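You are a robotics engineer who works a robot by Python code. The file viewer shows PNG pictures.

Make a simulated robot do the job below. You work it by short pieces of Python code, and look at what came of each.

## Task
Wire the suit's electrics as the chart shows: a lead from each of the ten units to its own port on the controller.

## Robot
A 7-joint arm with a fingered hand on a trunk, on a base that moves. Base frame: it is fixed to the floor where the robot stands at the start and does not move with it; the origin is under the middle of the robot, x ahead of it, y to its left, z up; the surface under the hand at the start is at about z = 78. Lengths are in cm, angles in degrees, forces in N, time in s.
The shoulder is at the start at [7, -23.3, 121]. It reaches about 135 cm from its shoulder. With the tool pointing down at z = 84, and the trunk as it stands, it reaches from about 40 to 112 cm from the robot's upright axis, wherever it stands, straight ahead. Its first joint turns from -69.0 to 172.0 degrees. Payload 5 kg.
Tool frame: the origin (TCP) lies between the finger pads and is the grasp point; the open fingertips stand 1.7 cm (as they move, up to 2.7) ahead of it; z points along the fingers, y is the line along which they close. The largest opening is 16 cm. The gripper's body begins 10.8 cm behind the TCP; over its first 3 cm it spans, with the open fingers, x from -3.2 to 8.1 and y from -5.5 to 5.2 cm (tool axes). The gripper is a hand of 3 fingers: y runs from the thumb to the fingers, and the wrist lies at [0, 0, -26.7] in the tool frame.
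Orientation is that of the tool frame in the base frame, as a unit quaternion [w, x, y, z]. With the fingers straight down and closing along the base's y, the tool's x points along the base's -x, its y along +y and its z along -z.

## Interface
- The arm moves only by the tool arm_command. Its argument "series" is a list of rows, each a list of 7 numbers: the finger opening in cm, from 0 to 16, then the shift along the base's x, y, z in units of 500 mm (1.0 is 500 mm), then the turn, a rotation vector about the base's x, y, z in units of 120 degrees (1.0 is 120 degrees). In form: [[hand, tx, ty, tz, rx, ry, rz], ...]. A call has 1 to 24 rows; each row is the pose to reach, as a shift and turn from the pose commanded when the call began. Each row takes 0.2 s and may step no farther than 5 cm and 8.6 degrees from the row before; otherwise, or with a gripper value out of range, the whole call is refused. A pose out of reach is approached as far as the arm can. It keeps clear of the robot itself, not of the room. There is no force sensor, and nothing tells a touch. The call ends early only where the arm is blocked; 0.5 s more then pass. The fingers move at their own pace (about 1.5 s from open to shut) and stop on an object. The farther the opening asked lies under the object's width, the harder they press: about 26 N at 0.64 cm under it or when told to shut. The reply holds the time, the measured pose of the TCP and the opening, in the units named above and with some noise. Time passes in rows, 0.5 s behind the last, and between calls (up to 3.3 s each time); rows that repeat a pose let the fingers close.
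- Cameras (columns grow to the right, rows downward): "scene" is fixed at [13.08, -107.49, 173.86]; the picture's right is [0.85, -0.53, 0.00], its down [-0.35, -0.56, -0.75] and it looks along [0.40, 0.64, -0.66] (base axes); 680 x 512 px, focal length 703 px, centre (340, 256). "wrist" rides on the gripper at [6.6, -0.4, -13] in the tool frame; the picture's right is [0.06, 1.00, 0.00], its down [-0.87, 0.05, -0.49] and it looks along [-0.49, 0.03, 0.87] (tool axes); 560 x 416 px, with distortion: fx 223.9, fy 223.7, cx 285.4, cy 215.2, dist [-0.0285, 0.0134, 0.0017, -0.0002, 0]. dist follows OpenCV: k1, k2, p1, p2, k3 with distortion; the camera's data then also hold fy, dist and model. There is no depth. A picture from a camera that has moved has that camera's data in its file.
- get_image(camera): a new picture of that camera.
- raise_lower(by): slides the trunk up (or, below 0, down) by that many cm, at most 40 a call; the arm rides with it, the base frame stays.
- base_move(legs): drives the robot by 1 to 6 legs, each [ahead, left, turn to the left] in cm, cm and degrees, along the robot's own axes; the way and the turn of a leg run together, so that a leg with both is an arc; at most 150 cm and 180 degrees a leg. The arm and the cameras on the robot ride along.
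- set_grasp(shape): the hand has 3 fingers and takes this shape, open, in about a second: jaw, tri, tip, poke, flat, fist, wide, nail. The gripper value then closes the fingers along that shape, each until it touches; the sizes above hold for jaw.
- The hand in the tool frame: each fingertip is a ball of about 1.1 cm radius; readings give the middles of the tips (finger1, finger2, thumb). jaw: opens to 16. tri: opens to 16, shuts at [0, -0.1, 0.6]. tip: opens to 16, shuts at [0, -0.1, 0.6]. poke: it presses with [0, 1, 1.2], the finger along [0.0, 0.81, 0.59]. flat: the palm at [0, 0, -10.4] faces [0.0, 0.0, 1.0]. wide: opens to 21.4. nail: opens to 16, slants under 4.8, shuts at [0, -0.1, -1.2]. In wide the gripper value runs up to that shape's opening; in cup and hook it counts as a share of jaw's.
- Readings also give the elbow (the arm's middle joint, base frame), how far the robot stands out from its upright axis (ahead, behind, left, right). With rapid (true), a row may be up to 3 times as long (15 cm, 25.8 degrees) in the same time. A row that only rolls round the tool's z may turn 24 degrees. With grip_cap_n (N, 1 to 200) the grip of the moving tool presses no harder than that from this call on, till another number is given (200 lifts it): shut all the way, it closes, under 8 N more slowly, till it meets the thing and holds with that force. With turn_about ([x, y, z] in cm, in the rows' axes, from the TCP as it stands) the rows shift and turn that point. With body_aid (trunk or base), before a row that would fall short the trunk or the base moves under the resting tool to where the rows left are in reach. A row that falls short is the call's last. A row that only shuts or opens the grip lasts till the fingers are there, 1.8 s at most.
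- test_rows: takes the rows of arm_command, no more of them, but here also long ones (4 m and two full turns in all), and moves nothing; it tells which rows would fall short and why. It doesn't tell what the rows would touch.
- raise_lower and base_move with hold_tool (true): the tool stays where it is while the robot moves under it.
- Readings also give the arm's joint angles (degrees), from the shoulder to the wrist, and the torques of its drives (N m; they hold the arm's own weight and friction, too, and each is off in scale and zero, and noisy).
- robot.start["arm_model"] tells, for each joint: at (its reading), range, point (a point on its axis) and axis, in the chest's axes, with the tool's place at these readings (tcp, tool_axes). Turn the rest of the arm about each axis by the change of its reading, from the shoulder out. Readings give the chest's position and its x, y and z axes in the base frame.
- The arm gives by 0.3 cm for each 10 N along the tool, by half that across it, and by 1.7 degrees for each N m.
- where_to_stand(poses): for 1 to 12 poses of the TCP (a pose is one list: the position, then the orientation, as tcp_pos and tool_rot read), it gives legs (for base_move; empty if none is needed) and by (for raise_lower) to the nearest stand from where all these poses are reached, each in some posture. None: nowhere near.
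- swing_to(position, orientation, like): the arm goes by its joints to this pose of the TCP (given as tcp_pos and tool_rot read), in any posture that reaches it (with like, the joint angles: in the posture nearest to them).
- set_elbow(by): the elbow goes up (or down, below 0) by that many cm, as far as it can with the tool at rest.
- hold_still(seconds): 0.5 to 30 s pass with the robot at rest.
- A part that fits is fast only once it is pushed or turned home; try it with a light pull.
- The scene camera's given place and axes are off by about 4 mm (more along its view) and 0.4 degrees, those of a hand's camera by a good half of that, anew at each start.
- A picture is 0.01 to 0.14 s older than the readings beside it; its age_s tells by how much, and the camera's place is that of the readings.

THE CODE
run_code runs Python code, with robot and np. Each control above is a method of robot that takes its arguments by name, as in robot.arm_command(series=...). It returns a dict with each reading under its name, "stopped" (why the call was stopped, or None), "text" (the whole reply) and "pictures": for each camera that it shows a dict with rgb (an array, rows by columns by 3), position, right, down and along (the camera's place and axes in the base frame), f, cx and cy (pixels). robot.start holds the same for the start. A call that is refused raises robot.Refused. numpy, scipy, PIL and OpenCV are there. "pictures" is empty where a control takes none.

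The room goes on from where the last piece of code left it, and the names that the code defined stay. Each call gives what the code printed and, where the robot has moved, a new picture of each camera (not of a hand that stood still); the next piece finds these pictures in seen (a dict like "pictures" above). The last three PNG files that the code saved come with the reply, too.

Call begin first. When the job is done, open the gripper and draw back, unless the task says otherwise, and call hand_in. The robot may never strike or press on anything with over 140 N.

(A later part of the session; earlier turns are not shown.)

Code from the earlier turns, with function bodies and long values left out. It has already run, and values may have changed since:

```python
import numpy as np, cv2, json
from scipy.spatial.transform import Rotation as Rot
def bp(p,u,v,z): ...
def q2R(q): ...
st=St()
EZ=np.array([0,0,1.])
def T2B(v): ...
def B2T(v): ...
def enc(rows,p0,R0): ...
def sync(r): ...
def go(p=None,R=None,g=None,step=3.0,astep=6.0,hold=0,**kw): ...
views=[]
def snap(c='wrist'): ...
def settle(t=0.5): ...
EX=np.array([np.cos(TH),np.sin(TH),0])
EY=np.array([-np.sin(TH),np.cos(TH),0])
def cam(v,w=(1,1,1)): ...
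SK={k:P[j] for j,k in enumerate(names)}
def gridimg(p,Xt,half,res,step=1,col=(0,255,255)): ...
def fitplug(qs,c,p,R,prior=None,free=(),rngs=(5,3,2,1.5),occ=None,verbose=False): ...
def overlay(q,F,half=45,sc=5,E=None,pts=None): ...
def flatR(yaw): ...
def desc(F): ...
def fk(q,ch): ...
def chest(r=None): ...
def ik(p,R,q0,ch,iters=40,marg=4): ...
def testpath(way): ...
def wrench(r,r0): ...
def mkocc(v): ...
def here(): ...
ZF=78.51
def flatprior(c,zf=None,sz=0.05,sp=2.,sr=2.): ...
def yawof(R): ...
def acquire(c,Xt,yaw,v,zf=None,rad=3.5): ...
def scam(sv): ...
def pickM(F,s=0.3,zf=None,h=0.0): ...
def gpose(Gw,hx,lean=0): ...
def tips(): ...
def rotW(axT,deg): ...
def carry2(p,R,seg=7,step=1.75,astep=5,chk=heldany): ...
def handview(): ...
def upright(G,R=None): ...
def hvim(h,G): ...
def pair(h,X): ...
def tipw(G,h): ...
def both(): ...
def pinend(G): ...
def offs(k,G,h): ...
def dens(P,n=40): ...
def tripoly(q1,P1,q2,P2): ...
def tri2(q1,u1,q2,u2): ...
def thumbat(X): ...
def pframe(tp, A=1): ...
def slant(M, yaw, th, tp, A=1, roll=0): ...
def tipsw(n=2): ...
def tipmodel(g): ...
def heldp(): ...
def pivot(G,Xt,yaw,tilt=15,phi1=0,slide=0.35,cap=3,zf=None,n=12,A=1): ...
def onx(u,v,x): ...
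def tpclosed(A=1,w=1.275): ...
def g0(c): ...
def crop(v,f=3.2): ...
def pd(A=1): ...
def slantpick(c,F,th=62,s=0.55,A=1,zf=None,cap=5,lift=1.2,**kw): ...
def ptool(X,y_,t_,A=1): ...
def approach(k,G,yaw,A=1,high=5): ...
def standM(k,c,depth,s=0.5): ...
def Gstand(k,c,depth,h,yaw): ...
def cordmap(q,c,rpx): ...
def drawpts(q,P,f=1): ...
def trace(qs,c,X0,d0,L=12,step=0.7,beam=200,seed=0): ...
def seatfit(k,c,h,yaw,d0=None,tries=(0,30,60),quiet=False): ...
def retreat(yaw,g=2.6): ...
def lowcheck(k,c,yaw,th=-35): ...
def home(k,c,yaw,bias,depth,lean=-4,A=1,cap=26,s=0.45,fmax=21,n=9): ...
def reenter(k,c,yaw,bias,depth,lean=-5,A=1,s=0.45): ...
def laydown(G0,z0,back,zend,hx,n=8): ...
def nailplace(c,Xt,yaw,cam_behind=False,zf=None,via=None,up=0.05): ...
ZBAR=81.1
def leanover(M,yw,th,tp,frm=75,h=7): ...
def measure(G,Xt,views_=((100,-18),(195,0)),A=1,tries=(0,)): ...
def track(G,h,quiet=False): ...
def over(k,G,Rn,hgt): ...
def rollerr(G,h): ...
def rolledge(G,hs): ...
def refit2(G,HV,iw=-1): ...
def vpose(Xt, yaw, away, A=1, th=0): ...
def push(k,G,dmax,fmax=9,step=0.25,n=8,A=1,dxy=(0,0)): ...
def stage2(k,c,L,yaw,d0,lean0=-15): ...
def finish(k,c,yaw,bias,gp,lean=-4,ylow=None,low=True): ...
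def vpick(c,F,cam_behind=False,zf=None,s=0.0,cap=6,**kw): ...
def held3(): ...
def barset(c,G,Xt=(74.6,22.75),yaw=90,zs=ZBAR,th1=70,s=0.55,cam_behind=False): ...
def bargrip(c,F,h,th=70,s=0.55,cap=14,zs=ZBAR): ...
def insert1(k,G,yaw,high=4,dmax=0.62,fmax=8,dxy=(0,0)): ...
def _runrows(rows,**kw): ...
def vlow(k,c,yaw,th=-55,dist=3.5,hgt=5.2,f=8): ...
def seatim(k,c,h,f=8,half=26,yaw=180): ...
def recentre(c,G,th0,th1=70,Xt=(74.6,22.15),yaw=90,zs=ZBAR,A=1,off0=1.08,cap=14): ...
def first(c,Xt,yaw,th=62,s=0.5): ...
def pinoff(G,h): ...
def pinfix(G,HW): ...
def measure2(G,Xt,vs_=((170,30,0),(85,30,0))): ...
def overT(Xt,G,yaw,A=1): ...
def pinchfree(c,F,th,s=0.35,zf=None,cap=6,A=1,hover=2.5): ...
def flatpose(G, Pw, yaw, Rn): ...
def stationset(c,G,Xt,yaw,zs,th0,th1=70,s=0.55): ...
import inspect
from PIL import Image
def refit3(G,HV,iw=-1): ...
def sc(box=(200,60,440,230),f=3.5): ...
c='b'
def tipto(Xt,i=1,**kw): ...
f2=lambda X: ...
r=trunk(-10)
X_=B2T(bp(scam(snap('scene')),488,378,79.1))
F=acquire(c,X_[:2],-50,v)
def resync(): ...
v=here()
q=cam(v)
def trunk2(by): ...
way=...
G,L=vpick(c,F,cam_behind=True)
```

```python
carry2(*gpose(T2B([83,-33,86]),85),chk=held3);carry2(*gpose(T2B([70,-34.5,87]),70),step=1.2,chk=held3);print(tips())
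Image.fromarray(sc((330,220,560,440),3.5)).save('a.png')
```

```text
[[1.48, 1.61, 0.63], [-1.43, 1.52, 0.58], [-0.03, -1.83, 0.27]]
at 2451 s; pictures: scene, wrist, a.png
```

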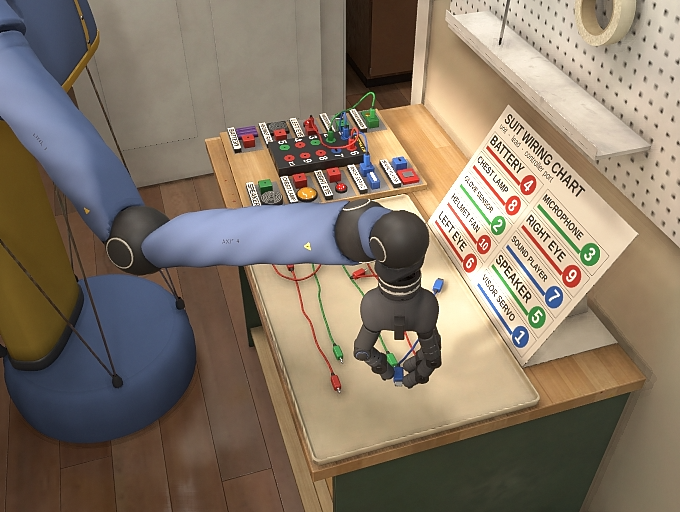

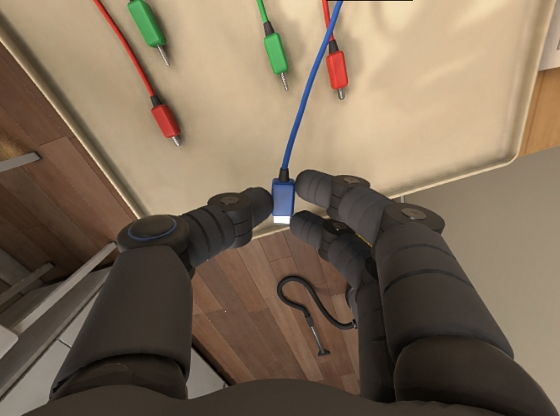

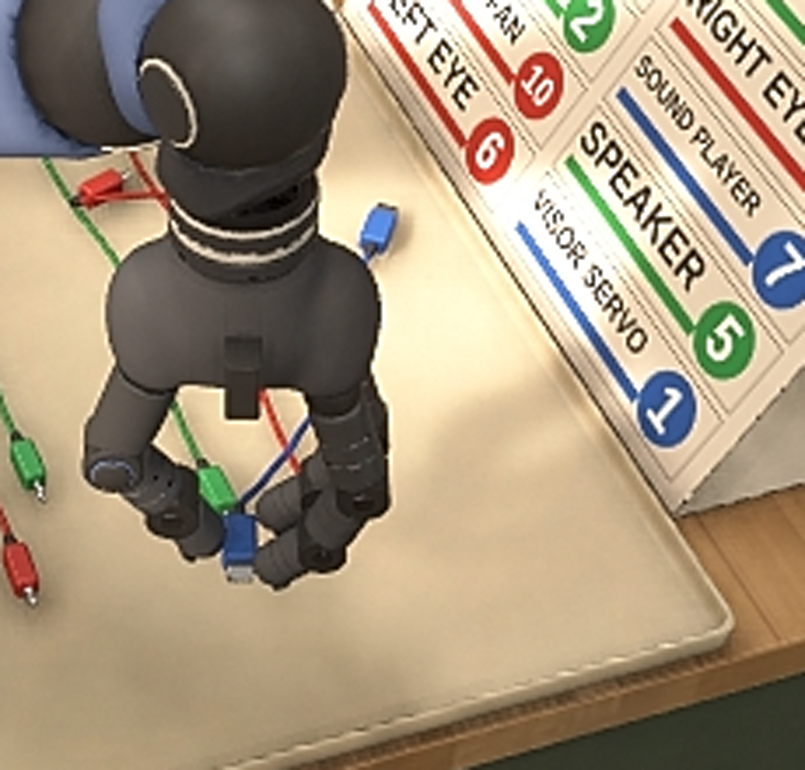

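```python
carry2(*gpose(T2B([77,-37,86]),78),step=1.2,chk=held3);carry2(*gpose(T2B([83.5,-36.5,82]),88),step=1.2,chk=held3)
go(*gpose(T2B([83.5,-36.5,ZF+1.15]),88),step=0.6,hold=1);go(g=2.4,hold=3);go(st.p+[0,0,6],step=1.5)
go(*gpose(T2B([84,-18,92]),85));trunk2(19)
X_=B2T(bp(scam(snap('scene')),438,286,79.1));print(X_)
```

```text
STOP None err 3.3500594334850615
time: 2461.7
tcp_pos: [75.35, -42.89, 91.37]
tool_rot: [0.022, 0.818, 0.574, 0.014]
grip_width: 2.36
shape: tri
fingertips: [[1.56, 2.18, 0.58], [-1.56, 2.29, 0.7], [0.05, -2.47, 0.51]]
joint angles: [44.2, 10.7, 15.0, 73.4, -3.5, -115.8, -30.3]
joint torques: [47.94, 14.51, -0.9, 16.78, 0.2, 0.68, 0.2]
elbow: [45.73, -3.56, 97.31]
out of reach, approached as far as the arm can: row 6 (row 6: joint 6 at its end (1 is at the shoulder); short by 0.4 cm and 0.0 degrees)
joints allow a turn about the tool's z of: [210.0, -150.0]
trunk travel left (down, up): [-73.0, 21.0]
robot x, y, heading: [26.62, 52.27, -35.1]
stands out: [102.1, 28.0, 28.0, 55.3]
chest position: [26.8, 51.72, 133.89]
chest axes: [[0.8186, -0.5743, -0.005], [0.5743, 0.8186, 0.0036], [0.002, -0.0058, 1.0]]
Traceback (most recent call last):
  File "code293", line 3, in <module>
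    go(*gpose(T2B([84,-18,92]),85));trunk2(19)
    ~~^^^^^^^^^^^^^^^^^^^^^^^^^^^^^
  File "code3", line 46, in go
    return runrows(rows,**kw)
  File "code55", line 17, in runrows
    return _runrows(rows,**kw)
  File "code241", line 10, in _runrows
    print('STOP',r['stopped'],'err',e); print(r['text']); st.lost=(st.p.copy(),st.R.copy()); sync(r); raise RuntimeError('stopped')
                                                                                                      ^^^^^^^^^^^^^^^^^^^^^^^^^^^^^
RuntimeError: stopped
at 2462 s; pictures: scene, wrist
```

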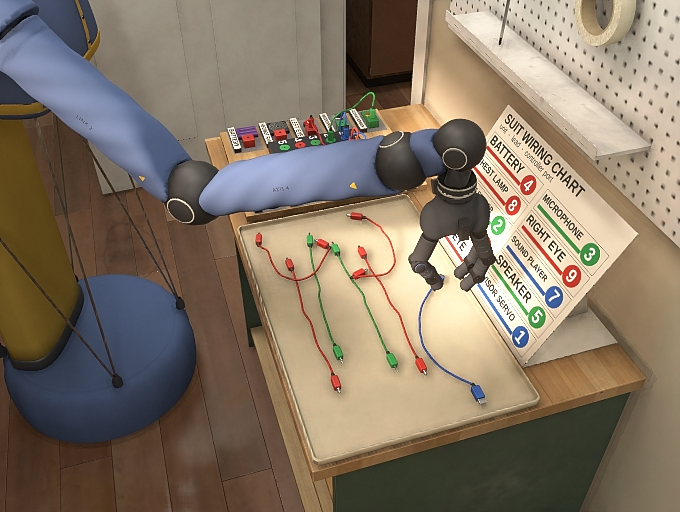

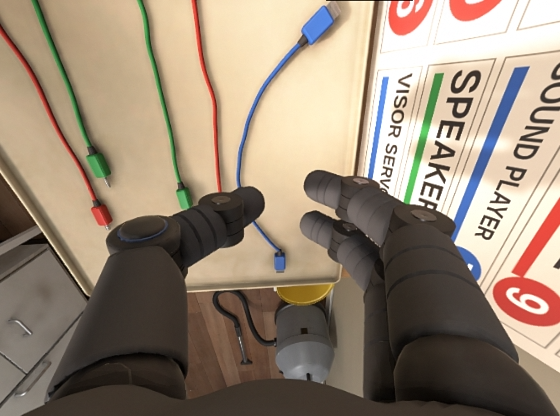

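```python
trunk2(18);go(*gpose(T2B([85,-14,90]),70));resync()
X_=B2T(bp(scam(snap('scene')),439,282,79.1));print(X_)
go(*gpose(T2B([X_[0]-2.5,X_[1]-3,85]),55),g=2.4,hold=1);v=here();F=acquire(c,X_[:2],50,v);Image.fromarray(overlay(cam(v),F,45,6)).save('a.png');print(st.last['joint angles'])
```

```text
None [ 0.09 -0.04 -0.11] [-91.0, 3.0]
resync [ 0.17  0.09 -0.05]
resync [ 0.01 -0.14 -0.02]
[88.151 -9.781 79.1  ]
c [87.96  -9.358 79.082] yaw 40.6 pitch -0.4 roll -3.2 n [137] mad 0.07
[34.3, 7.0, 6.0, 64.5, 18.8, -96.9, -12.2]
at 2471 s; pictures: scene, wrist, a.png
```

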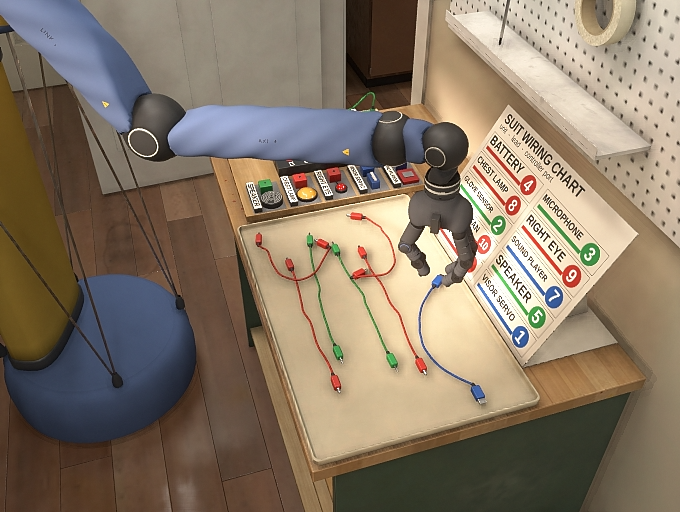

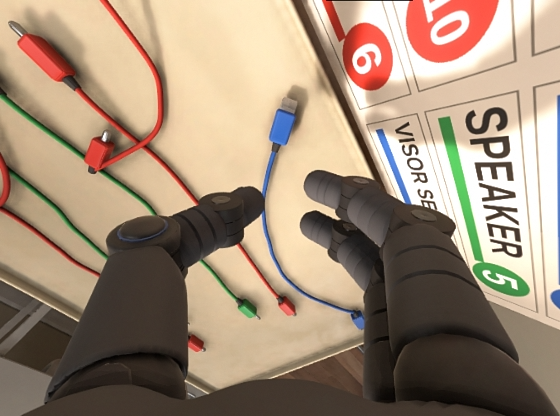

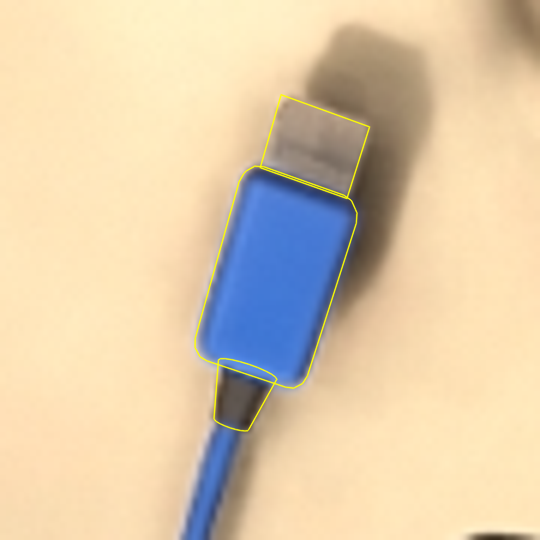

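```python
assert testpath([gpose(pickM(F,0)+[0,0,2.5],yawof(F['R'])),gpose(pickM(F,0)-[0,0,0.2],yawof(F['R']))])
G,L=vpick(c,F);Image.fromarray(np.hstack([crop(v) for v in L])).save('b.png');assert held3()
carry2(*gpose(T2B([87,-4,86]),75),chk=held3);carry2(*gpose(T2B([86,14,89]),90),chk=held3);carry2(*gpose(T2B([76,21,88]),95),chk=held3);print(tips())
Image.fromarray(sc((270,130,500,350),3.5)).save('a.png')
```

```text
c [87.97  -9.389 79.055] yaw 39.7 pitch 0.4 roll -0.6 n [134] mad 0.12
Fz 7.4 [[1.52, 1.59, 0.58], [-1.51, 1.53, 0.63], [0.03, -1.84, 0.38]]
[[1.52, 1.59, 0.58], [-1.51, 1.53, 0.63], [0.03, -1.84, 0.38]]
[[1.52, 1.59, 0.58], [-1.51, 1.53, 0.63], [0.0, -1.82, 0.42]]
at 2487 s; pictures: scene, wrist, b.png, a.png
```

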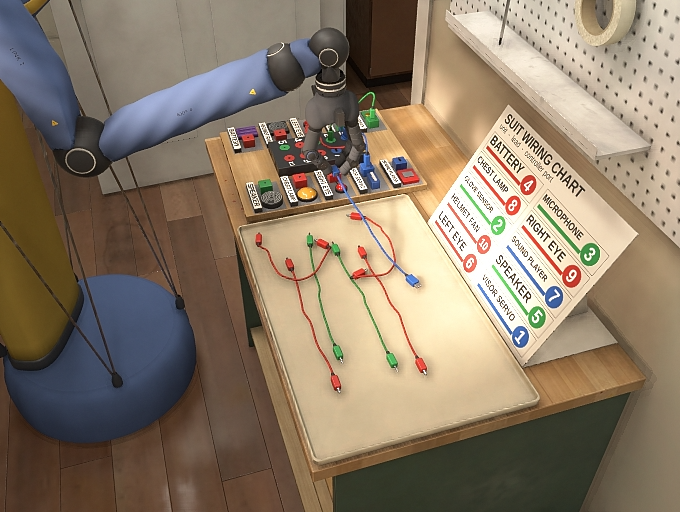

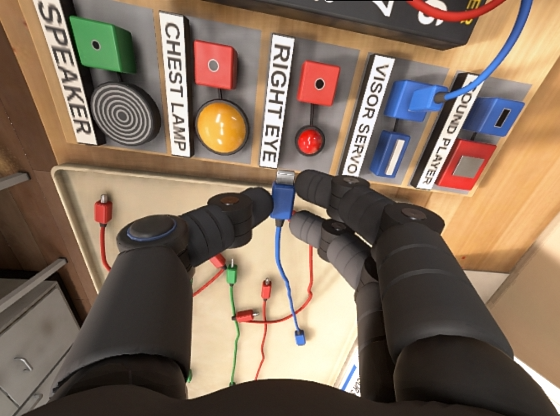

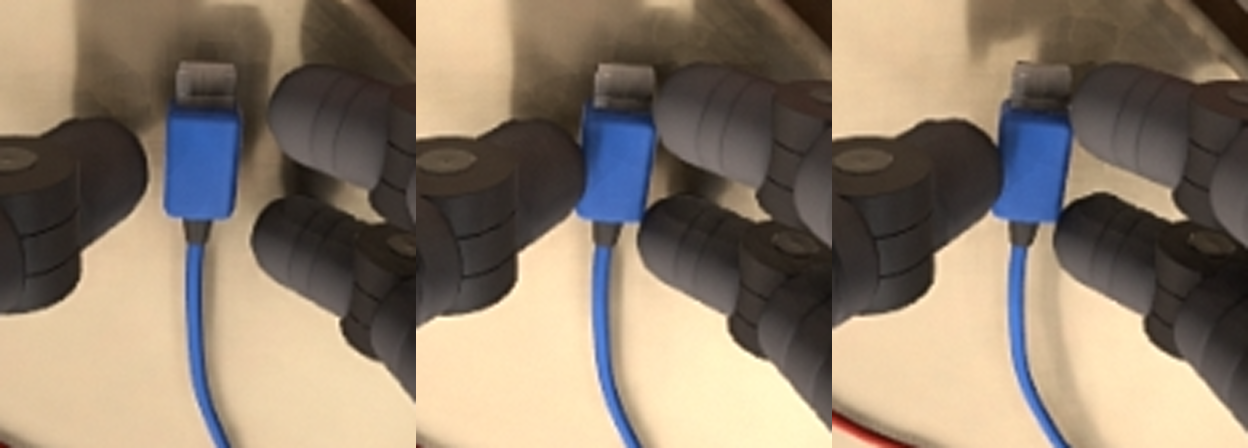

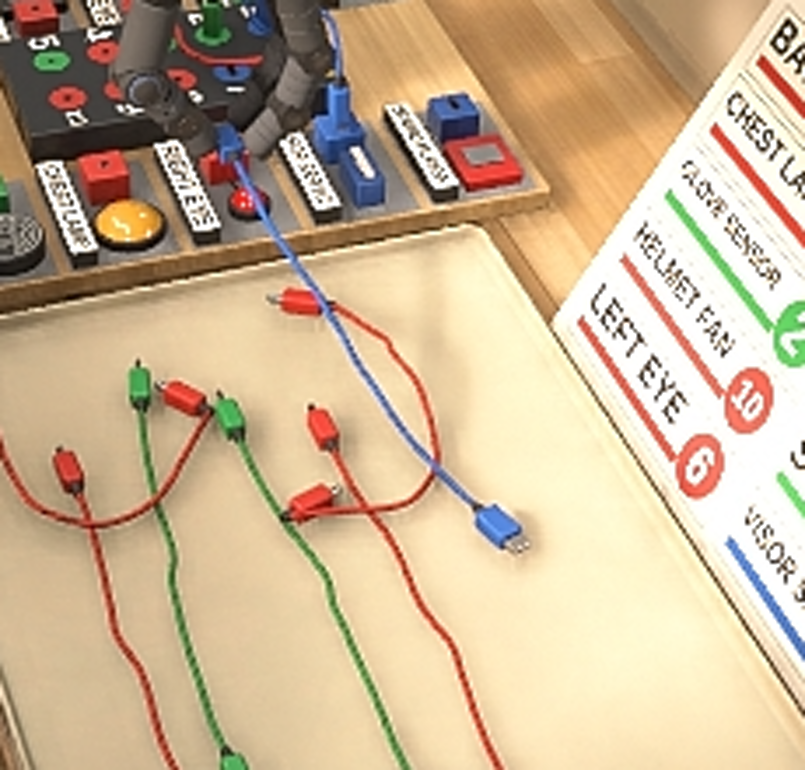

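```python
print(B2T(st.last['elbow']),st.last['joint angles'])
print(testpath([gpose(T2B([74.6,22.75,82]),90),ptool([74.6,22.2,81.7],90,35),ptool([74.6,22.2,81.7],90,70)]))
F,h,L,im=barset(c,G);Image.fromarray(np.hstack([crop(v) for v in L[1:]]+[im])).save('a.png');print(B2T(st.last['elbow']))
```

```text
[26.52  28.436 98.15 ] [13.4, 0.0, -11.9, 100.6, 9.4, -111.7, -21.6]
would fall short: row 2, 3 (row 2: the arm would meet the robot's body; short by 0.2 cm and 14.0 degrees; another posture of the arm reaches the last pose; with body_aid the robot looks for a place from which the rows are in reach)
fingertips at the last pose, as now bent (base frame): [[78.4, 2.3, 84.3], [79.4, 1.0, 81.8], [75.9, 1.9, 81.6]]
False
c [-0.04 -0.11  1.24] ax [0.97 0.07 0.22] phi 77 x [ 0.07 -1.    0.01] tip [1.86 0.04 1.68] n [69] mad 0.03
F [ 1.6  1.5 -3.1]
c [74.275 23.397 81.694] yaw 95.8 pitch 0.4 roll -3.0 n [124] mad 0.12
[28.434 34.656 98.88 ]
at 2498 s; pictures: scene, wrist, a.png
```

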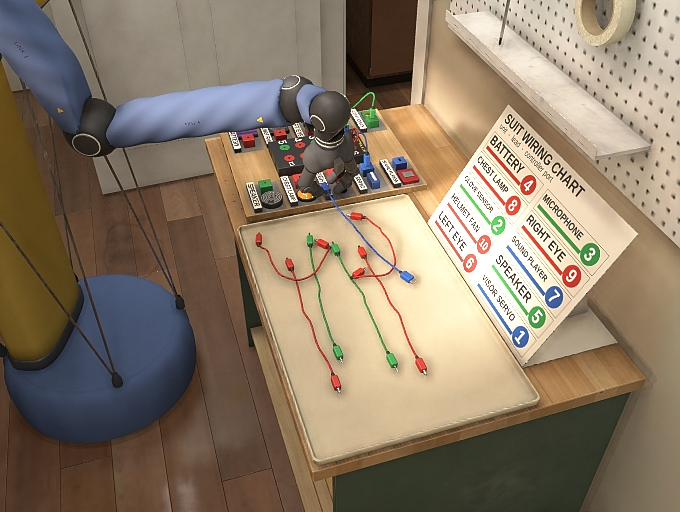

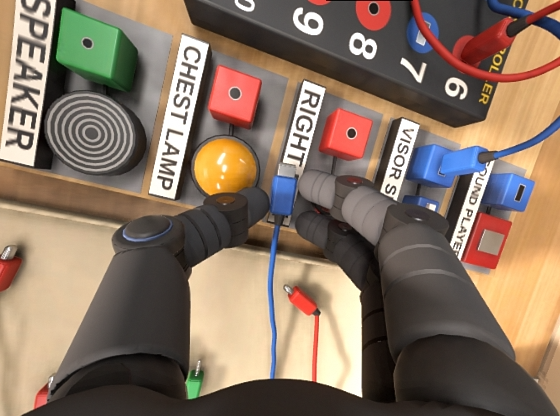

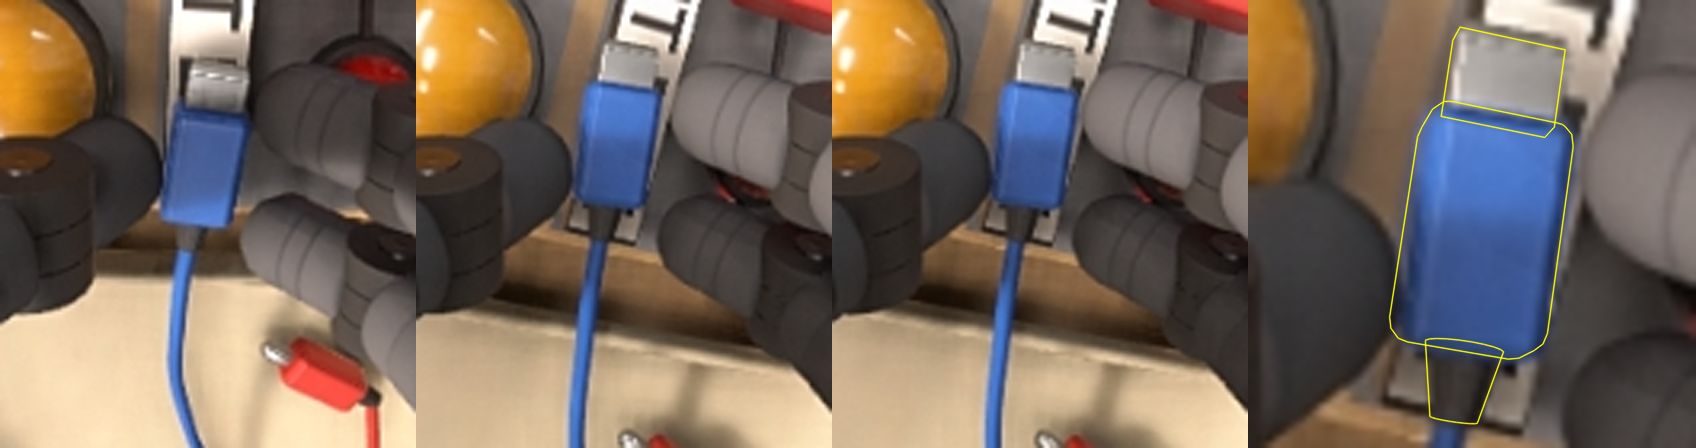

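```python
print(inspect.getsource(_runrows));print(np.degrees(Rot.from_matrix(q2R(st.last['tool_rot'])@st.R.T).magnitude()),B2T(np.array(st.last['tcp_pos'])-st.p))
resync();go(g=2.2,hold=1);go(st.p+[0,0,1],step=0.5,hold=1);print(B2T(np.array(st.last['tcp_pos'])-st.p),np.degrees(Rot.from_matrix(q2R(st.last['tool_rot'])@st.R.T).magnitude()))
go(st.p+[0,0,3],step=1)
r=robot.set_elbow(by=30);st.last=r;print(r['text']);resync()
```

```text
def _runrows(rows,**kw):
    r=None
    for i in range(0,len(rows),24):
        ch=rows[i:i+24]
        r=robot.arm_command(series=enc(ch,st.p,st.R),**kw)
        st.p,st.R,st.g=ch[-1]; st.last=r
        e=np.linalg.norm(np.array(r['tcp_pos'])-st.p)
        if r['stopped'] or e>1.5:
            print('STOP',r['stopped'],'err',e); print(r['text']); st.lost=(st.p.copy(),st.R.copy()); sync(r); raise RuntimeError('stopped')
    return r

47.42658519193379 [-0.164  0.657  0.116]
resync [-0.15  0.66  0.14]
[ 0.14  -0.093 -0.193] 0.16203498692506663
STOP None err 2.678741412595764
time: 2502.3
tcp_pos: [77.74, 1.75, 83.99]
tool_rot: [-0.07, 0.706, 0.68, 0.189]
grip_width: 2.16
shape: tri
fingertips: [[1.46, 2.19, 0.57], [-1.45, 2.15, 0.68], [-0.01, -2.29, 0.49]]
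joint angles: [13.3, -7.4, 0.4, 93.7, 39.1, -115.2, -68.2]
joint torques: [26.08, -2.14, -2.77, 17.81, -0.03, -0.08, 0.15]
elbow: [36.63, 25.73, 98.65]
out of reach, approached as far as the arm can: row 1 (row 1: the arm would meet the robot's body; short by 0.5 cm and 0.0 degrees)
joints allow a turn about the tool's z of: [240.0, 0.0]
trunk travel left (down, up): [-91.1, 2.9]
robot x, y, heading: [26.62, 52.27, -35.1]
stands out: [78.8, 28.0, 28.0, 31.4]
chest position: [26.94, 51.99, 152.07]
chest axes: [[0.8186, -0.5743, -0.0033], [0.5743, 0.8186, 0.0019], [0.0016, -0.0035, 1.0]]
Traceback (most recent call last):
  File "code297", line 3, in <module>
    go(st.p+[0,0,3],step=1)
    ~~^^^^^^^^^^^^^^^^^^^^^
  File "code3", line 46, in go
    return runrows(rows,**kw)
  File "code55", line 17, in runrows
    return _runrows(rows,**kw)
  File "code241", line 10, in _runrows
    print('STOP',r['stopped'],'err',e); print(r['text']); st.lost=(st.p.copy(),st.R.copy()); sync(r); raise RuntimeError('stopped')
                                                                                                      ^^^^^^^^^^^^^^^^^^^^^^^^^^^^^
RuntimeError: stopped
at 2502 s; pictures: scene, wrist
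```

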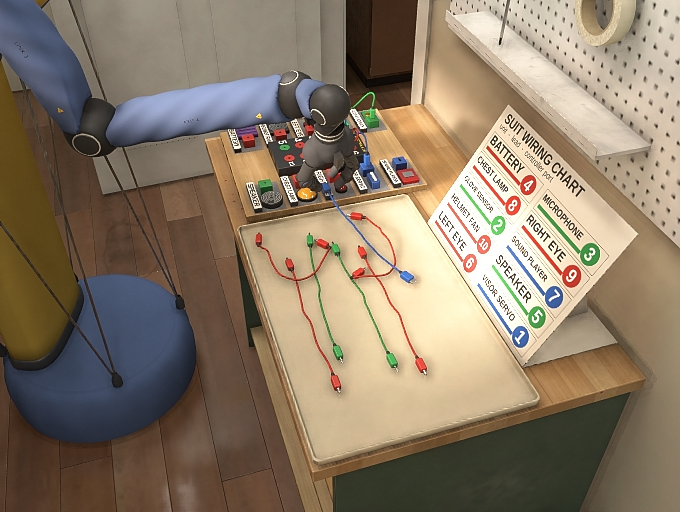

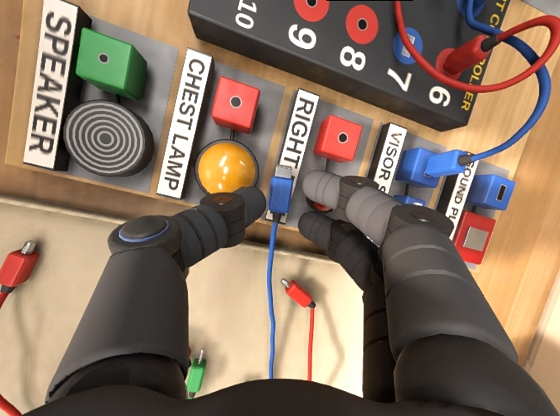

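```python
def _runrows(rows,**kw):
    r=None
    for i in range(0,len(rows),24):
        ch=rows[i:i+24]
        r=robot.arm_command(series=enc(ch,st.p,st.R),**kw)
        st.p,st.R,st.g=ch[-1]; st.last=r
        e=np.linalg.norm(np.array(r['tcp_pos'])-st.p);ea=np.degrees(Rot.from_matrix(q2R(r['tool_rot'])@st.R.T).magnitude())
        if r['stopped'] or e>1.5 or ea>5 or 'out of reach' in r['text']:
            print('STOP',r['stopped'],'err',e,ea); print(r['text']); st.lost=(st.p.copy(),st.R.copy()); sync(r); raise RuntimeError('stopped')
    return r
r=robot.set_elbow(by=30);st.last=r;print(r['text']);resync()
```

```text
time: 2502.7
tcp_pos: [77.73, 1.73, 83.98]
tool_rot: [-0.069, 0.706, 0.679, 0.189]
grip_width: 2.16
shape: tri
fingertips: [[1.46, 2.19, 0.57], [-1.45, 2.15, 0.68], [-0.01, -2.29, 0.49]]
joint angles: [13.3, -7.4, 0.4, 93.7, 39.1, -115.2, -68.2]
joint torques: [27.49, -3.04, -2.55, 18.09, 0.04, 0.1, 0.08]
elbow: [36.63, 25.73, 98.65]
out of reach, approached as far as the arm can: row 1
trunk travel left (down, up): [-91.1, 2.9]
robot x, y, heading: [26.62, 52.27, -35.0]
stands out: [78.8, 28.0, 28.0, 31.4]
chest position: [26.94, 51.96, 152.07]
chest axes: [[0.8187, -0.5743, -0.0033], [0.5743, 0.8186, 0.0021], [0.0015, -0.0036, 1.0]]
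resync [-0.   -0.02 -0.01]
at 2504 s; pictures: scene, wrist
```

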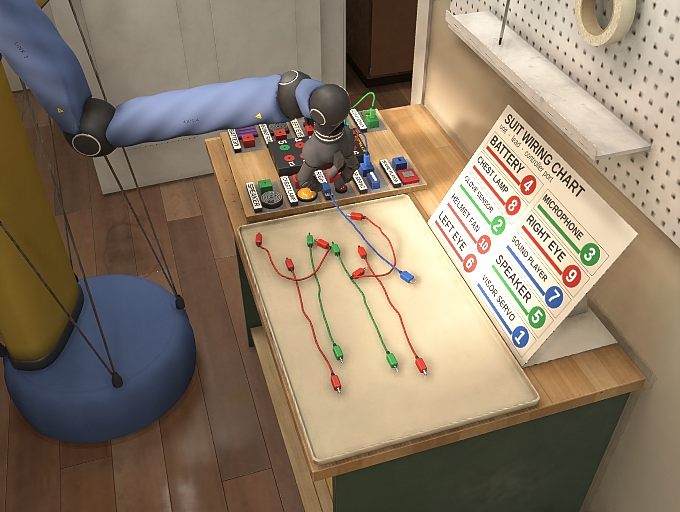

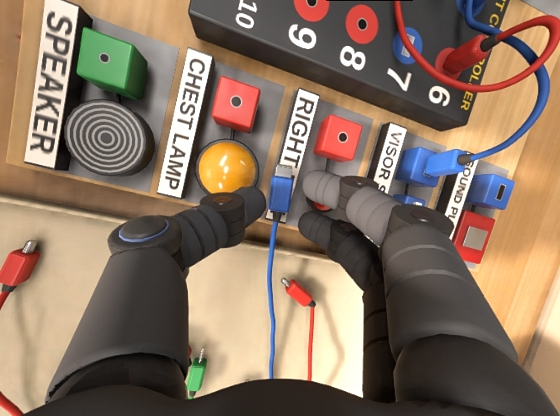

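```python
n0=len(views)
for v_ in views[-700::22]:
    if 'read' in v_: print(v_['id'],B2T(v_['tcp']).round(0),B2T(v_['tR'][:,2]).round(2),v_['read']['joint angles'])
way=[gpose(T2B([74.6,22.5,83.6]),95),gpose(T2B([74.6,22.5,87]),95),gpose(T2B([80,10,90]),95)]
print(testpath(way))
```

```text
496 [85.  9. 80.] [ 0.02 -0.02 -1.  ] [69.9, 28.8, -97.8, 70.5, -66.5, -12.6, 145.4]
518 [92. 14. 80.] [ 0.05 -0.01 -1.  ] [72.8, 19.9, -102.6, 61.1, -63.7, -7.3, 120.7]
540 [64. 38. 82.] [-0.01  0.05 -1.  ] [78.2, 20.1, -118.7, 107.7, -59.4, -19.0, 51.9]
584 [83. 10. 80.] [-0.02  0.05 -1.  ] [82.0, 25.9, -122.3, 73.8, -53.1, 4.7, 11.3]
650 [78. 14. 80.] [ 0.02  0.   -1.  ] [68.8, 33.0, -100.1, 83.3, -64.8, -16.0, 93.1]
672 [79. 11. 85.] [ 0.63 -0.14 -0.77] [77.0, 43.3, -125.1, 105.0, -11.9, -46.5, 4.8]
694 [84. 11. 82.] [ 0.87 -0.12 -0.47] [27.6, 43.7, -71.7, 95.6, 21.5, -33.3, 111.9]
716 [83. 36. 86.] [ 0.42  0.07 -0.91] [78.0, 23.9, -114.3, 101.3, -42.9, -33.7, 18.7]
738 [84. 36. 85.] [ 0.08  0.07 -0.99] [78.2, 16.8, -110.6, 86.1, -59.2, -10.5, 20.8]
760 [90. 25. 90.] [-0.04 -0.   -1.  ] [89.2, 12.2, -124.5, 73.6, -57.9, 9.9, -43.7]
782 [76. 48. 86.] [ 0.46  0.08 -0.88] [81.9, 9.9, -126.7, 106.7, -39.3, -42.7, 37.1]
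804 [77. 49. 85.] [ 0.11  0.02 -0.99] [76.8, 7.7, -113.6, 93.4, -61.5, -20.2, 66.5]
826 [77. 49. 84.] [ 0.12  0.02 -0.99] [75.6, 7.6, -113.0, 92.3, -61.7, -21.1, 65.8]
848 [76. -6. 93.] [ 0.05  0.   -1.  ] [75.5, 46.0, -98.4, 81.7, -67.4, -8.1, 105.1]
870 [85. 28. 86.] [ 0.35  0.11 -0.93] [79.3, 26.3, -119.9, 93.3, -35.7, -21.4, 2.5]
892 [85. 28. 86.] [ 0.47  0.12 -0.88] [79.4, 28.3, -122.9, 96.8, -26.1, -27.4, 4.5]
914 [85. 28. 85.] [ 0.07  0.07 -0.99] [80.3, 18.2, -118.5, 81.0, -51.8, -4.3, 15.0]
936 [74. 22. 83.] [ 0.03  0.94 -0.34] [54.5, 33.8, -94.0, 57.0, -48.7, 58.2, 72.8]
1002 [85. 11. 85.] [-0.06 -0.49 -0.87] [78.0, 11.3, -120.7, 66.8, -77.1, -18.8, 108.8]
1024 [79. 41. 85.] [ 0.35 -0.16 -0.92] [78.7, 7.6, -122.3, 95.9, -58.7, -37.4, 70.1]
1046 [83. 18. 88.] [-0.04  0.01 -1.  ] [88.7, 20.9, -126.5, 82.5, -54.7, 4.8, -44.8]
1068 [63. 34. 86.] [-0.06 -0.49 -0.87] [86.6, -4.5, -135.2, 102.4, -76.5, -10.2, 156.0]
1134 [90. -8. 81.] [-0.    0.05 -1.  ] [79.2, 22.0, -124.9, 43.3, -53.6, 21.8, 11.2]
1156 [88. -8. 81.] [-0.01 -0.26 -0.96] [79.9, 23.3, -122.6, 56.1, -59.1, -3.5, 19.3]
1178 [ 87. -34.  80.] [ 0.03  0.01 -1.  ] [54.8, 17.4, 13.2, 38.9, 8.6, -94.5, -75.7]
True
at 2504 s; pictures: scene, wrist
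```

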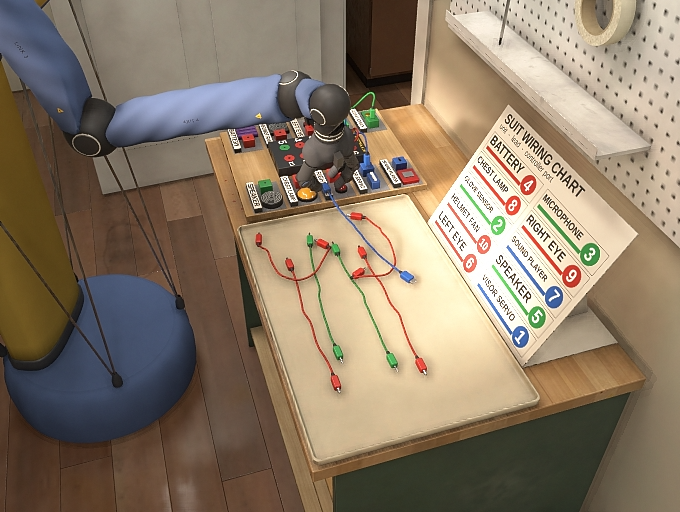

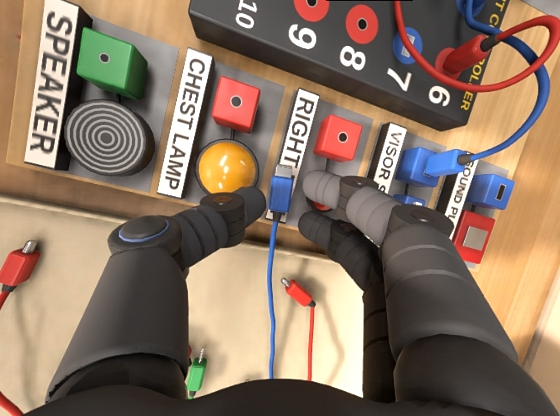

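```python
for w_ in way: go(*w_,step=1.5)
w_=gpose(T2B([76,-8,93]),90);assert testpath([w_]);go(*w_)
for i in range(3):
    r=robot.set_elbow(by=30);st.last=r;print(r['stopped'],r['joint angles'],B2T(r['elbow']),'reach' in r['text'])
resync()
```

```text
None [25.7, 15.3, -6.5, 86.6, 43.0, -115.5, -59.5] [ 30.976  10.847 104.74 ] True
None [25.7, 15.2, -6.4, 86.6, 42.9, -115.5, -59.5] [ 30.976  10.847 104.74 ] True
None [25.8, 15.2, -6.4, 86.6, 42.9, -115.5, -59.5] [ 30.976  10.847 104.74 ] True
resync [-0.18  0.06 -0.04]
at 2514 s; pictures: scene, wrist
```

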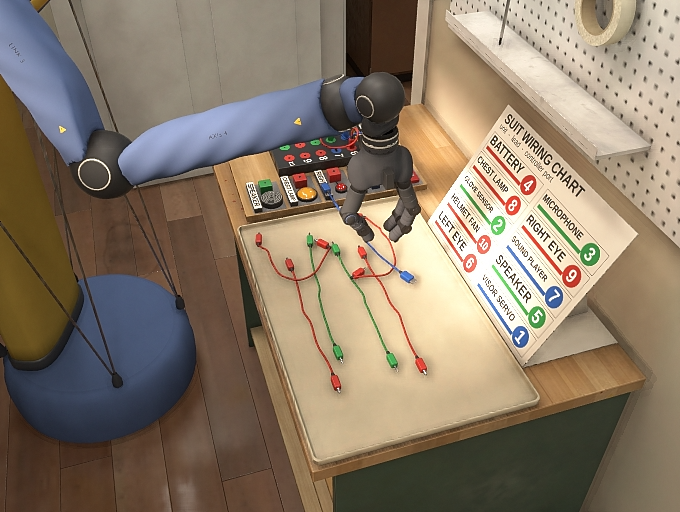

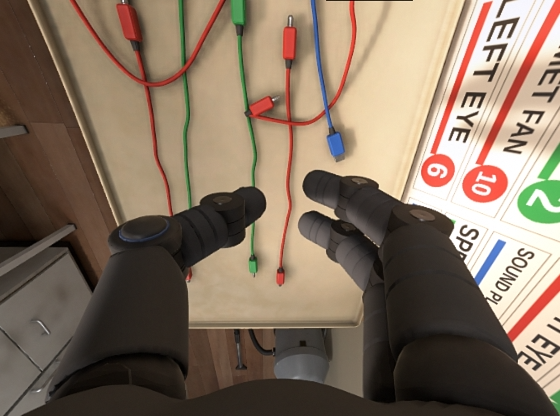

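```python
w_=gpose(T2B([68,-14,94]),90);print(testpath([w_]))
```

```text
True
at 2514 s; pictures: scene, wrist
```

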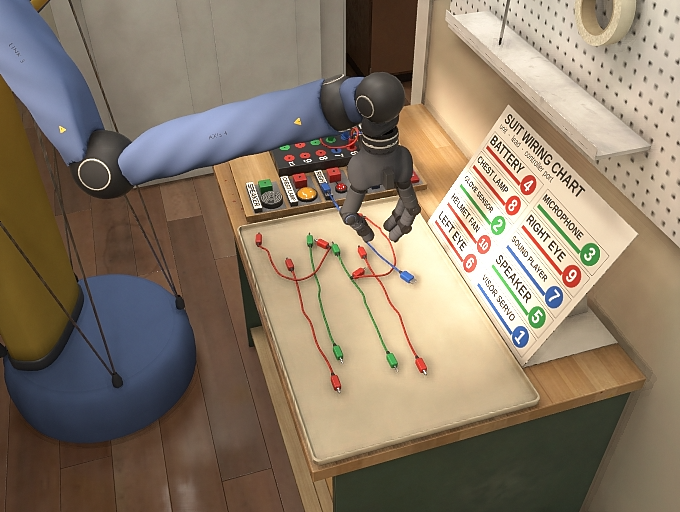

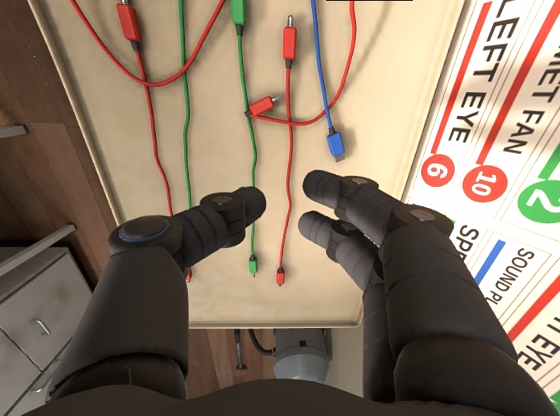

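```python
go(*w_);ch=chest();q0=np.array(st.last['joint angles']);pT,RT=gpose(T2B([68,-14,100]),90)
q1,e,m,P=ik(pT,RT,[75,50,-98,85,-67,-8,105],ch);print(q0,q1.round(1),e,m)
for s_ in np.linspace(0,1,9):
    p1,R1,P,A=fk(q0+(q1-q0)*s_,ch);print(B2T(p1).round(0),'wrist',B2T(P[5]).round(0),'elbow',B2T(P[3]).round(0))
```

```text
[  20.7   13.3    9.    93.1   24.9 -115.5  -55. ] [  91.    56.9 -111.1   91.3  -67.3   -0.6  104.8] 8.619306776356193e-14 16.689506456265136
[-14.  72. -92.] wrist [ -14.   72. -119.] elbow [  13.   32. -101.]
[ -16.   87. -103.] wrist [  -6.   82. -127.] elbow [   7.   37. -106.]
[ -14.  101. -115.] wrist [   2.   89. -133.] elbow [   1.   41. -112.]
[  -6.  110. -122.] wrist [   8.   91. -135.] elbow [  -4.   44. -118.]
[   1.  114. -122.] wrist [  10.   92. -133.] elbow [  -9.   45. -125.]
[   4.  112. -116.] wrist [   9.   90. -131.] elbow [ -13.   44. -132.]
[   1.  104. -107.] wrist [   3.   86. -127.] elbow [ -16.   42. -139.]
[  -6.   90. -100.] wrist [  -5.   81. -125.] elbow [ -19.   38. -145.]
[-14.  73. -97.] wrist [ -14.   73. -124.] elbow [ -21.   34. -150.]
at 2515 s; pictures: scene, wrist
```

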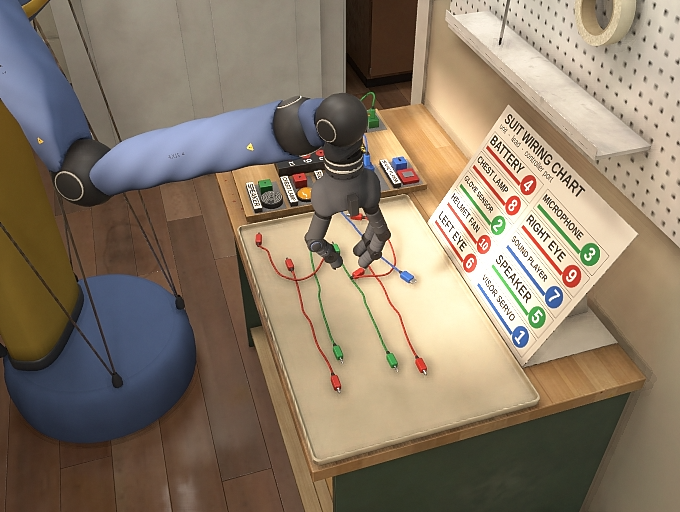

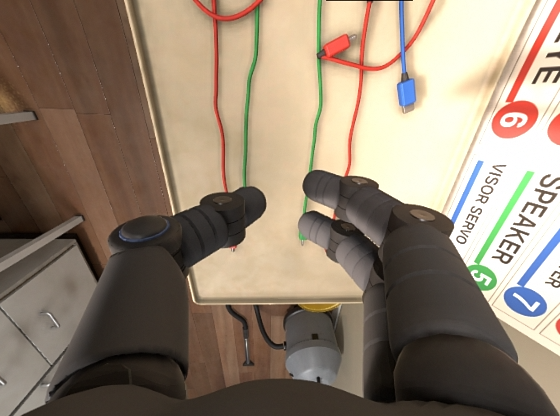

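```python
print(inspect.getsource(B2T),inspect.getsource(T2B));print(EX,EY,EZ)
import builtins,types
usedg=set()
def gl(co):
    s=set(co.co_names)
    for k_ in co.co_consts:
        if isinstance(k_,types.CodeType): s|=gl(k_)
    return s
for k_,f_ in list(globals().items()):
    if inspect.isfunction(f_) and f_.__globals__ is globals(): usedg|=gl(f_.__code__)
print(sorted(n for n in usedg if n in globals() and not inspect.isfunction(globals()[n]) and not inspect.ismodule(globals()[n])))
```

```text
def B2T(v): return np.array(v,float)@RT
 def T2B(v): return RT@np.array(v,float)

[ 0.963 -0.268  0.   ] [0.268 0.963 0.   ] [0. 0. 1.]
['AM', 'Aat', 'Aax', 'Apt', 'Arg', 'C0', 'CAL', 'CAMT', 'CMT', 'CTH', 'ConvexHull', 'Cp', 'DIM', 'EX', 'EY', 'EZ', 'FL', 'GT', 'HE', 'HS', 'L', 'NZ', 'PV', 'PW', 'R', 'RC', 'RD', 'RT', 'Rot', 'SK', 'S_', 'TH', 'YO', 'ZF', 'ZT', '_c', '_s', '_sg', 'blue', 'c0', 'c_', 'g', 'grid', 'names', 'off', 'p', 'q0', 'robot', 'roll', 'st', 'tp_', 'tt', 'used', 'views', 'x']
at 2515 s; pictures: none, as the robot has not moved
```

```python
Rt_=RT.copy();RT=np.c_[EX,EY,EZ];print(B2T(SK['2']),B2T(st.p))
for k_,f_ in list(globals().items()):
    if inspect.isfunction(f_) and f_.__globals__ is globals():
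        s_=gl(f_.__code__)&{'q0','L','R','p','g','x','tp_','c_','off','roll','tt','c0'}
        if s_&{'q0','tp_','c_','off','tt','c0'}: print(k_,s_)
def simswing(qa,qb):
    ch=chest()
    for s_ in np.linspace(0,1,9):
        p1,R1,P,A=fk(qa+(qb-qa)*s_,ch);print(B2T(p1).round(0),'wrist',B2T(P[5]).round(0),'elbow',B2T(P[3]).round(0))
qa=np.array(st.last['joint angles']);simswing(qa,q1)
```

```text
[80.531 41.081 82.506] [ 68.064 -14.     94.573]
proj {'c_'}
fix {'c_'}
withpose {'c0'}
poses {'c_', 'c0'}
sdist {'c_', 'roll'}
edges {'c_', 'roll'}
flatR {'c_'}
pickR {'c_'}
handplug {'c_'}
findplugs {'c_'}
toolfrom {'c_'}
inspose {'off'}
lowR {'c_'}
vertR {'c_'}
hangR {'c_'}
pinchframe {'c_'}
Rplug {'c_'}
rep {'q0'}
Rax {'c_'}
dens {'c_'}
tri2 {'c_'}
thumbat {'tt', 'R'}
pframe {'c_'}
refit3 {'c_'}
f2 {'tp_', 'R'}
[ 68. -14.  95.] wrist [ 67. -14. 122.] elbow [ 27.  13. 102.]
[ 83. -16. 107.] wrist [ 77.  -6. 131.] elbow [ 32.   7. 107.]
[ 95. -14. 119.] wrist [ 82.   2. 137.] elbow [ 36.   1. 114.]
[104.  -6. 126.] wrist [ 85.   8. 139.] elbow [ 38.  -4. 120.]
[108.   1. 127.] wrist [ 86.  10. 137.] elbow [ 39.  -9. 127.]
[107.   4. 121.] wrist [ 84.   9. 134.] elbow [ 38. -13. 134.]
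[ 99.   1. 112.] wrist [ 81.   3. 131.] elbow [ 36. -16. 141.]
[ 86.  -6. 104.] wrist [ 75.  -5. 129.] elbow [ 32. -19. 146.]
[ 68. -14. 101.] wrist [ 67. -14. 127.] elbow [ 27. -21. 151.]
at 2515 s; pictures: none, as the robot has not moved
```

```python
Rl=rotW([np.cos(np.radians(40)),np.sin(np.radians(40)),0],40)@gpose(np.zeros(3),90)[1];print(B2T(Rl[:,2]))
if B2T(Rl[:,2])[0]<0: Rl=rotW([np.cos(np.radians(40)),np.sin(np.radians(40)),0],-40)@gpose(np.zeros(3),90)[1];print(B2T(Rl[:,2]))
w_=(T2B([78,-24,98]),Rl);assert testpath([w_]);go(*w_);print(st.last['joint angles'],B2T(st.last['elbow']))
for i in range(3):
    r=robot.set_elbow(by=20);st.last=r;print(r['stopped'],r['joint angles'],B2T(r['elbow']),'reach' in r['text'])
resync()
```

```text
[-0.372  0.497 -0.784]
[ 0.454 -0.487 -0.747]
[18.9, 6.3, 14.1, 94.8, 23.1, -72.3, -60.2] [ 28.319  19.543 100.64 ]
None [28.4, 49.4, -29.5, 93.2, -45.6, -60.0, 55.0] [ 16.249 -12.669 120.31 ] False
None [68.3, 60.1, -90.4, 93.5, -41.7, -45.6, 86.2] [ 22.334 -20.443 140.68 ] False
None [103.0, 47.6, -145.4, 94.9, -29.7, -34.7, 110.9] [ 33.775 -17.427 157.8  ] True
resync [ 0.15  0.05 -0.03]
at 2527 s; pictures: scene, wrist
```

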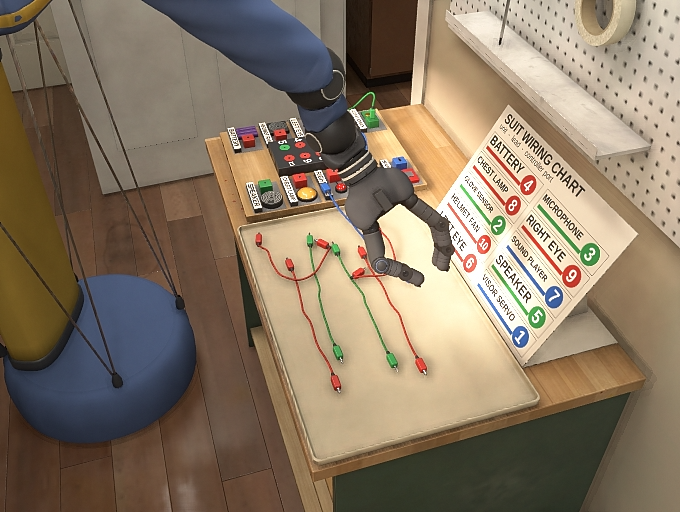

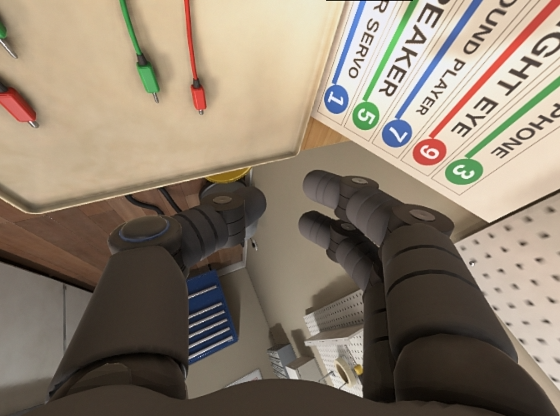

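```python
r=robot.set_elbow(by=-11);st.last=r;print(r['joint angles']);resync()
def goway(way,**kw):
    assert testpath(way)
    for w_ in way: go(*w_,**kw)
ga=g0(c)+0.6;Mb=F['p']-flatR(95)[:,2]*0.55
goway([gpose(T2B([76,5,94]),90),slant(Mb+[0,0,7],95,30,tipmodel(ga)),slant(Mb+[0,0,4],95,70,tipmodel(ga))],g=ga)
go(st.p-[0,0,1.5],hold=1);h=handview();q=dict(h['q']);q.pop('f32',None)
F=fitplug([q],c,F['p'],F['R'],prior=flatprior(c,ZBAR,sz=0.03,sp=2,sr=2),rngs=(6,4,3,2,1.5),occ=[mkocc(h['v'])]);print(desc(F),st.last['joint angles']);Image.fromarray(overlay(q,F,35,8)).save('a.png')
```

```text
[82.3, 58.1, -110.7, 93.8, -38.6, -41.8, 94.3]
resync [-0.04 -0.04 -0.02]
c [74.275 23.389 81.687] yaw 95.6 pitch -2.3 roll -2.3 n [111] mad 0.14 [59.9, 35.5, -97.3, 62.9, -50.4, 59.0, 75.9]
at 2538 s; pictures: scene, wrist, a.png
```

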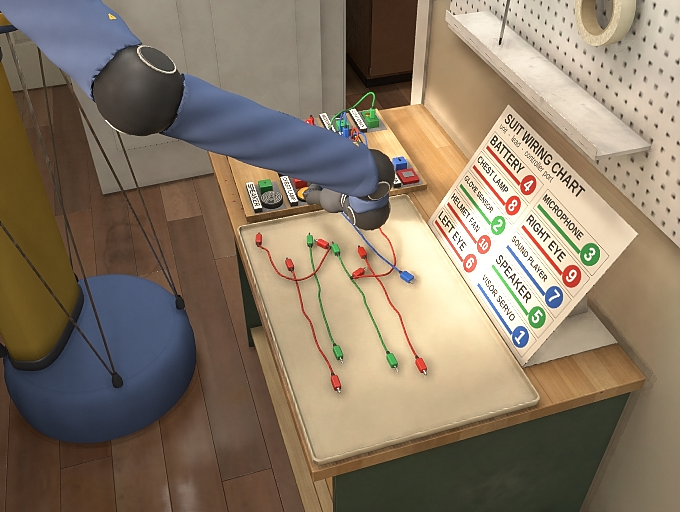

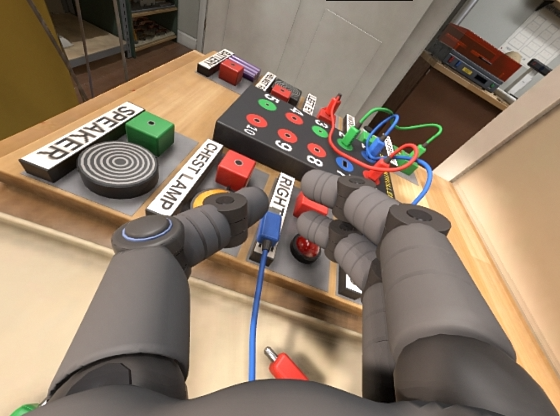

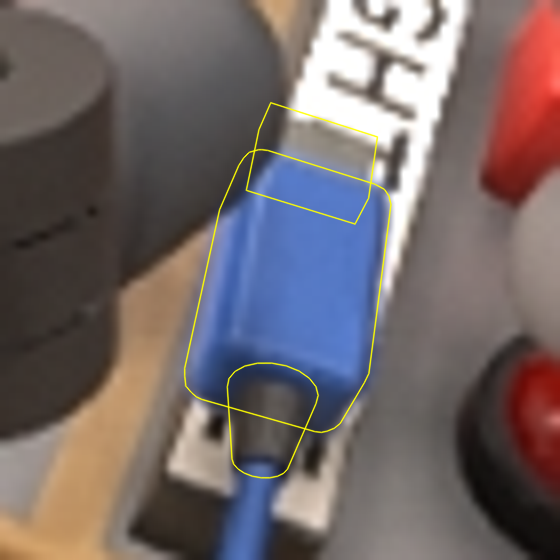

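```python
b=h['pt']-st.p;yw=yawof(F['R']);M=F['p']-flatR(yw)[:,2]*0.6;M[2]=ZBAR+0.65
p,R=slant(M,yw,70,tipmodel(ga));go(p-b+[0,0,1.0],R,step=0.7,hold=1);r0=settle();go(p-b,R,step=0.3,hold=1,grip_cap_n=3)
h=handview();print(wrench(st.last,r0).round(1),B2T(h['pt']+np.array(tips())@h['Rt'].T).round(2));q=dict(h['q']);q.pop('f32',None)
F=fitplug([q],c,F['p'],F['R'],prior=flatprior(c,ZBAR,sz=0.03,sp=2,sr=2),rngs=(4,3,2,1.5),occ=[mkocc(h['v'])]);print(desc(F));Image.fromarray(overlay(q,F,45,7)).save('a.png')
```

```text
[ 2.5 -1.2  3.2] [[75.37 24.09 84.51]
 [76.47 23.03 81.79]
 [72.14 22.67 81.91]]
c [74.327 23.393 81.695] yaw 97.6 pitch 0.3 roll -1.1 n [115] mad 0.13
at 2541 s; pictures: scene, wrist, a.png
```

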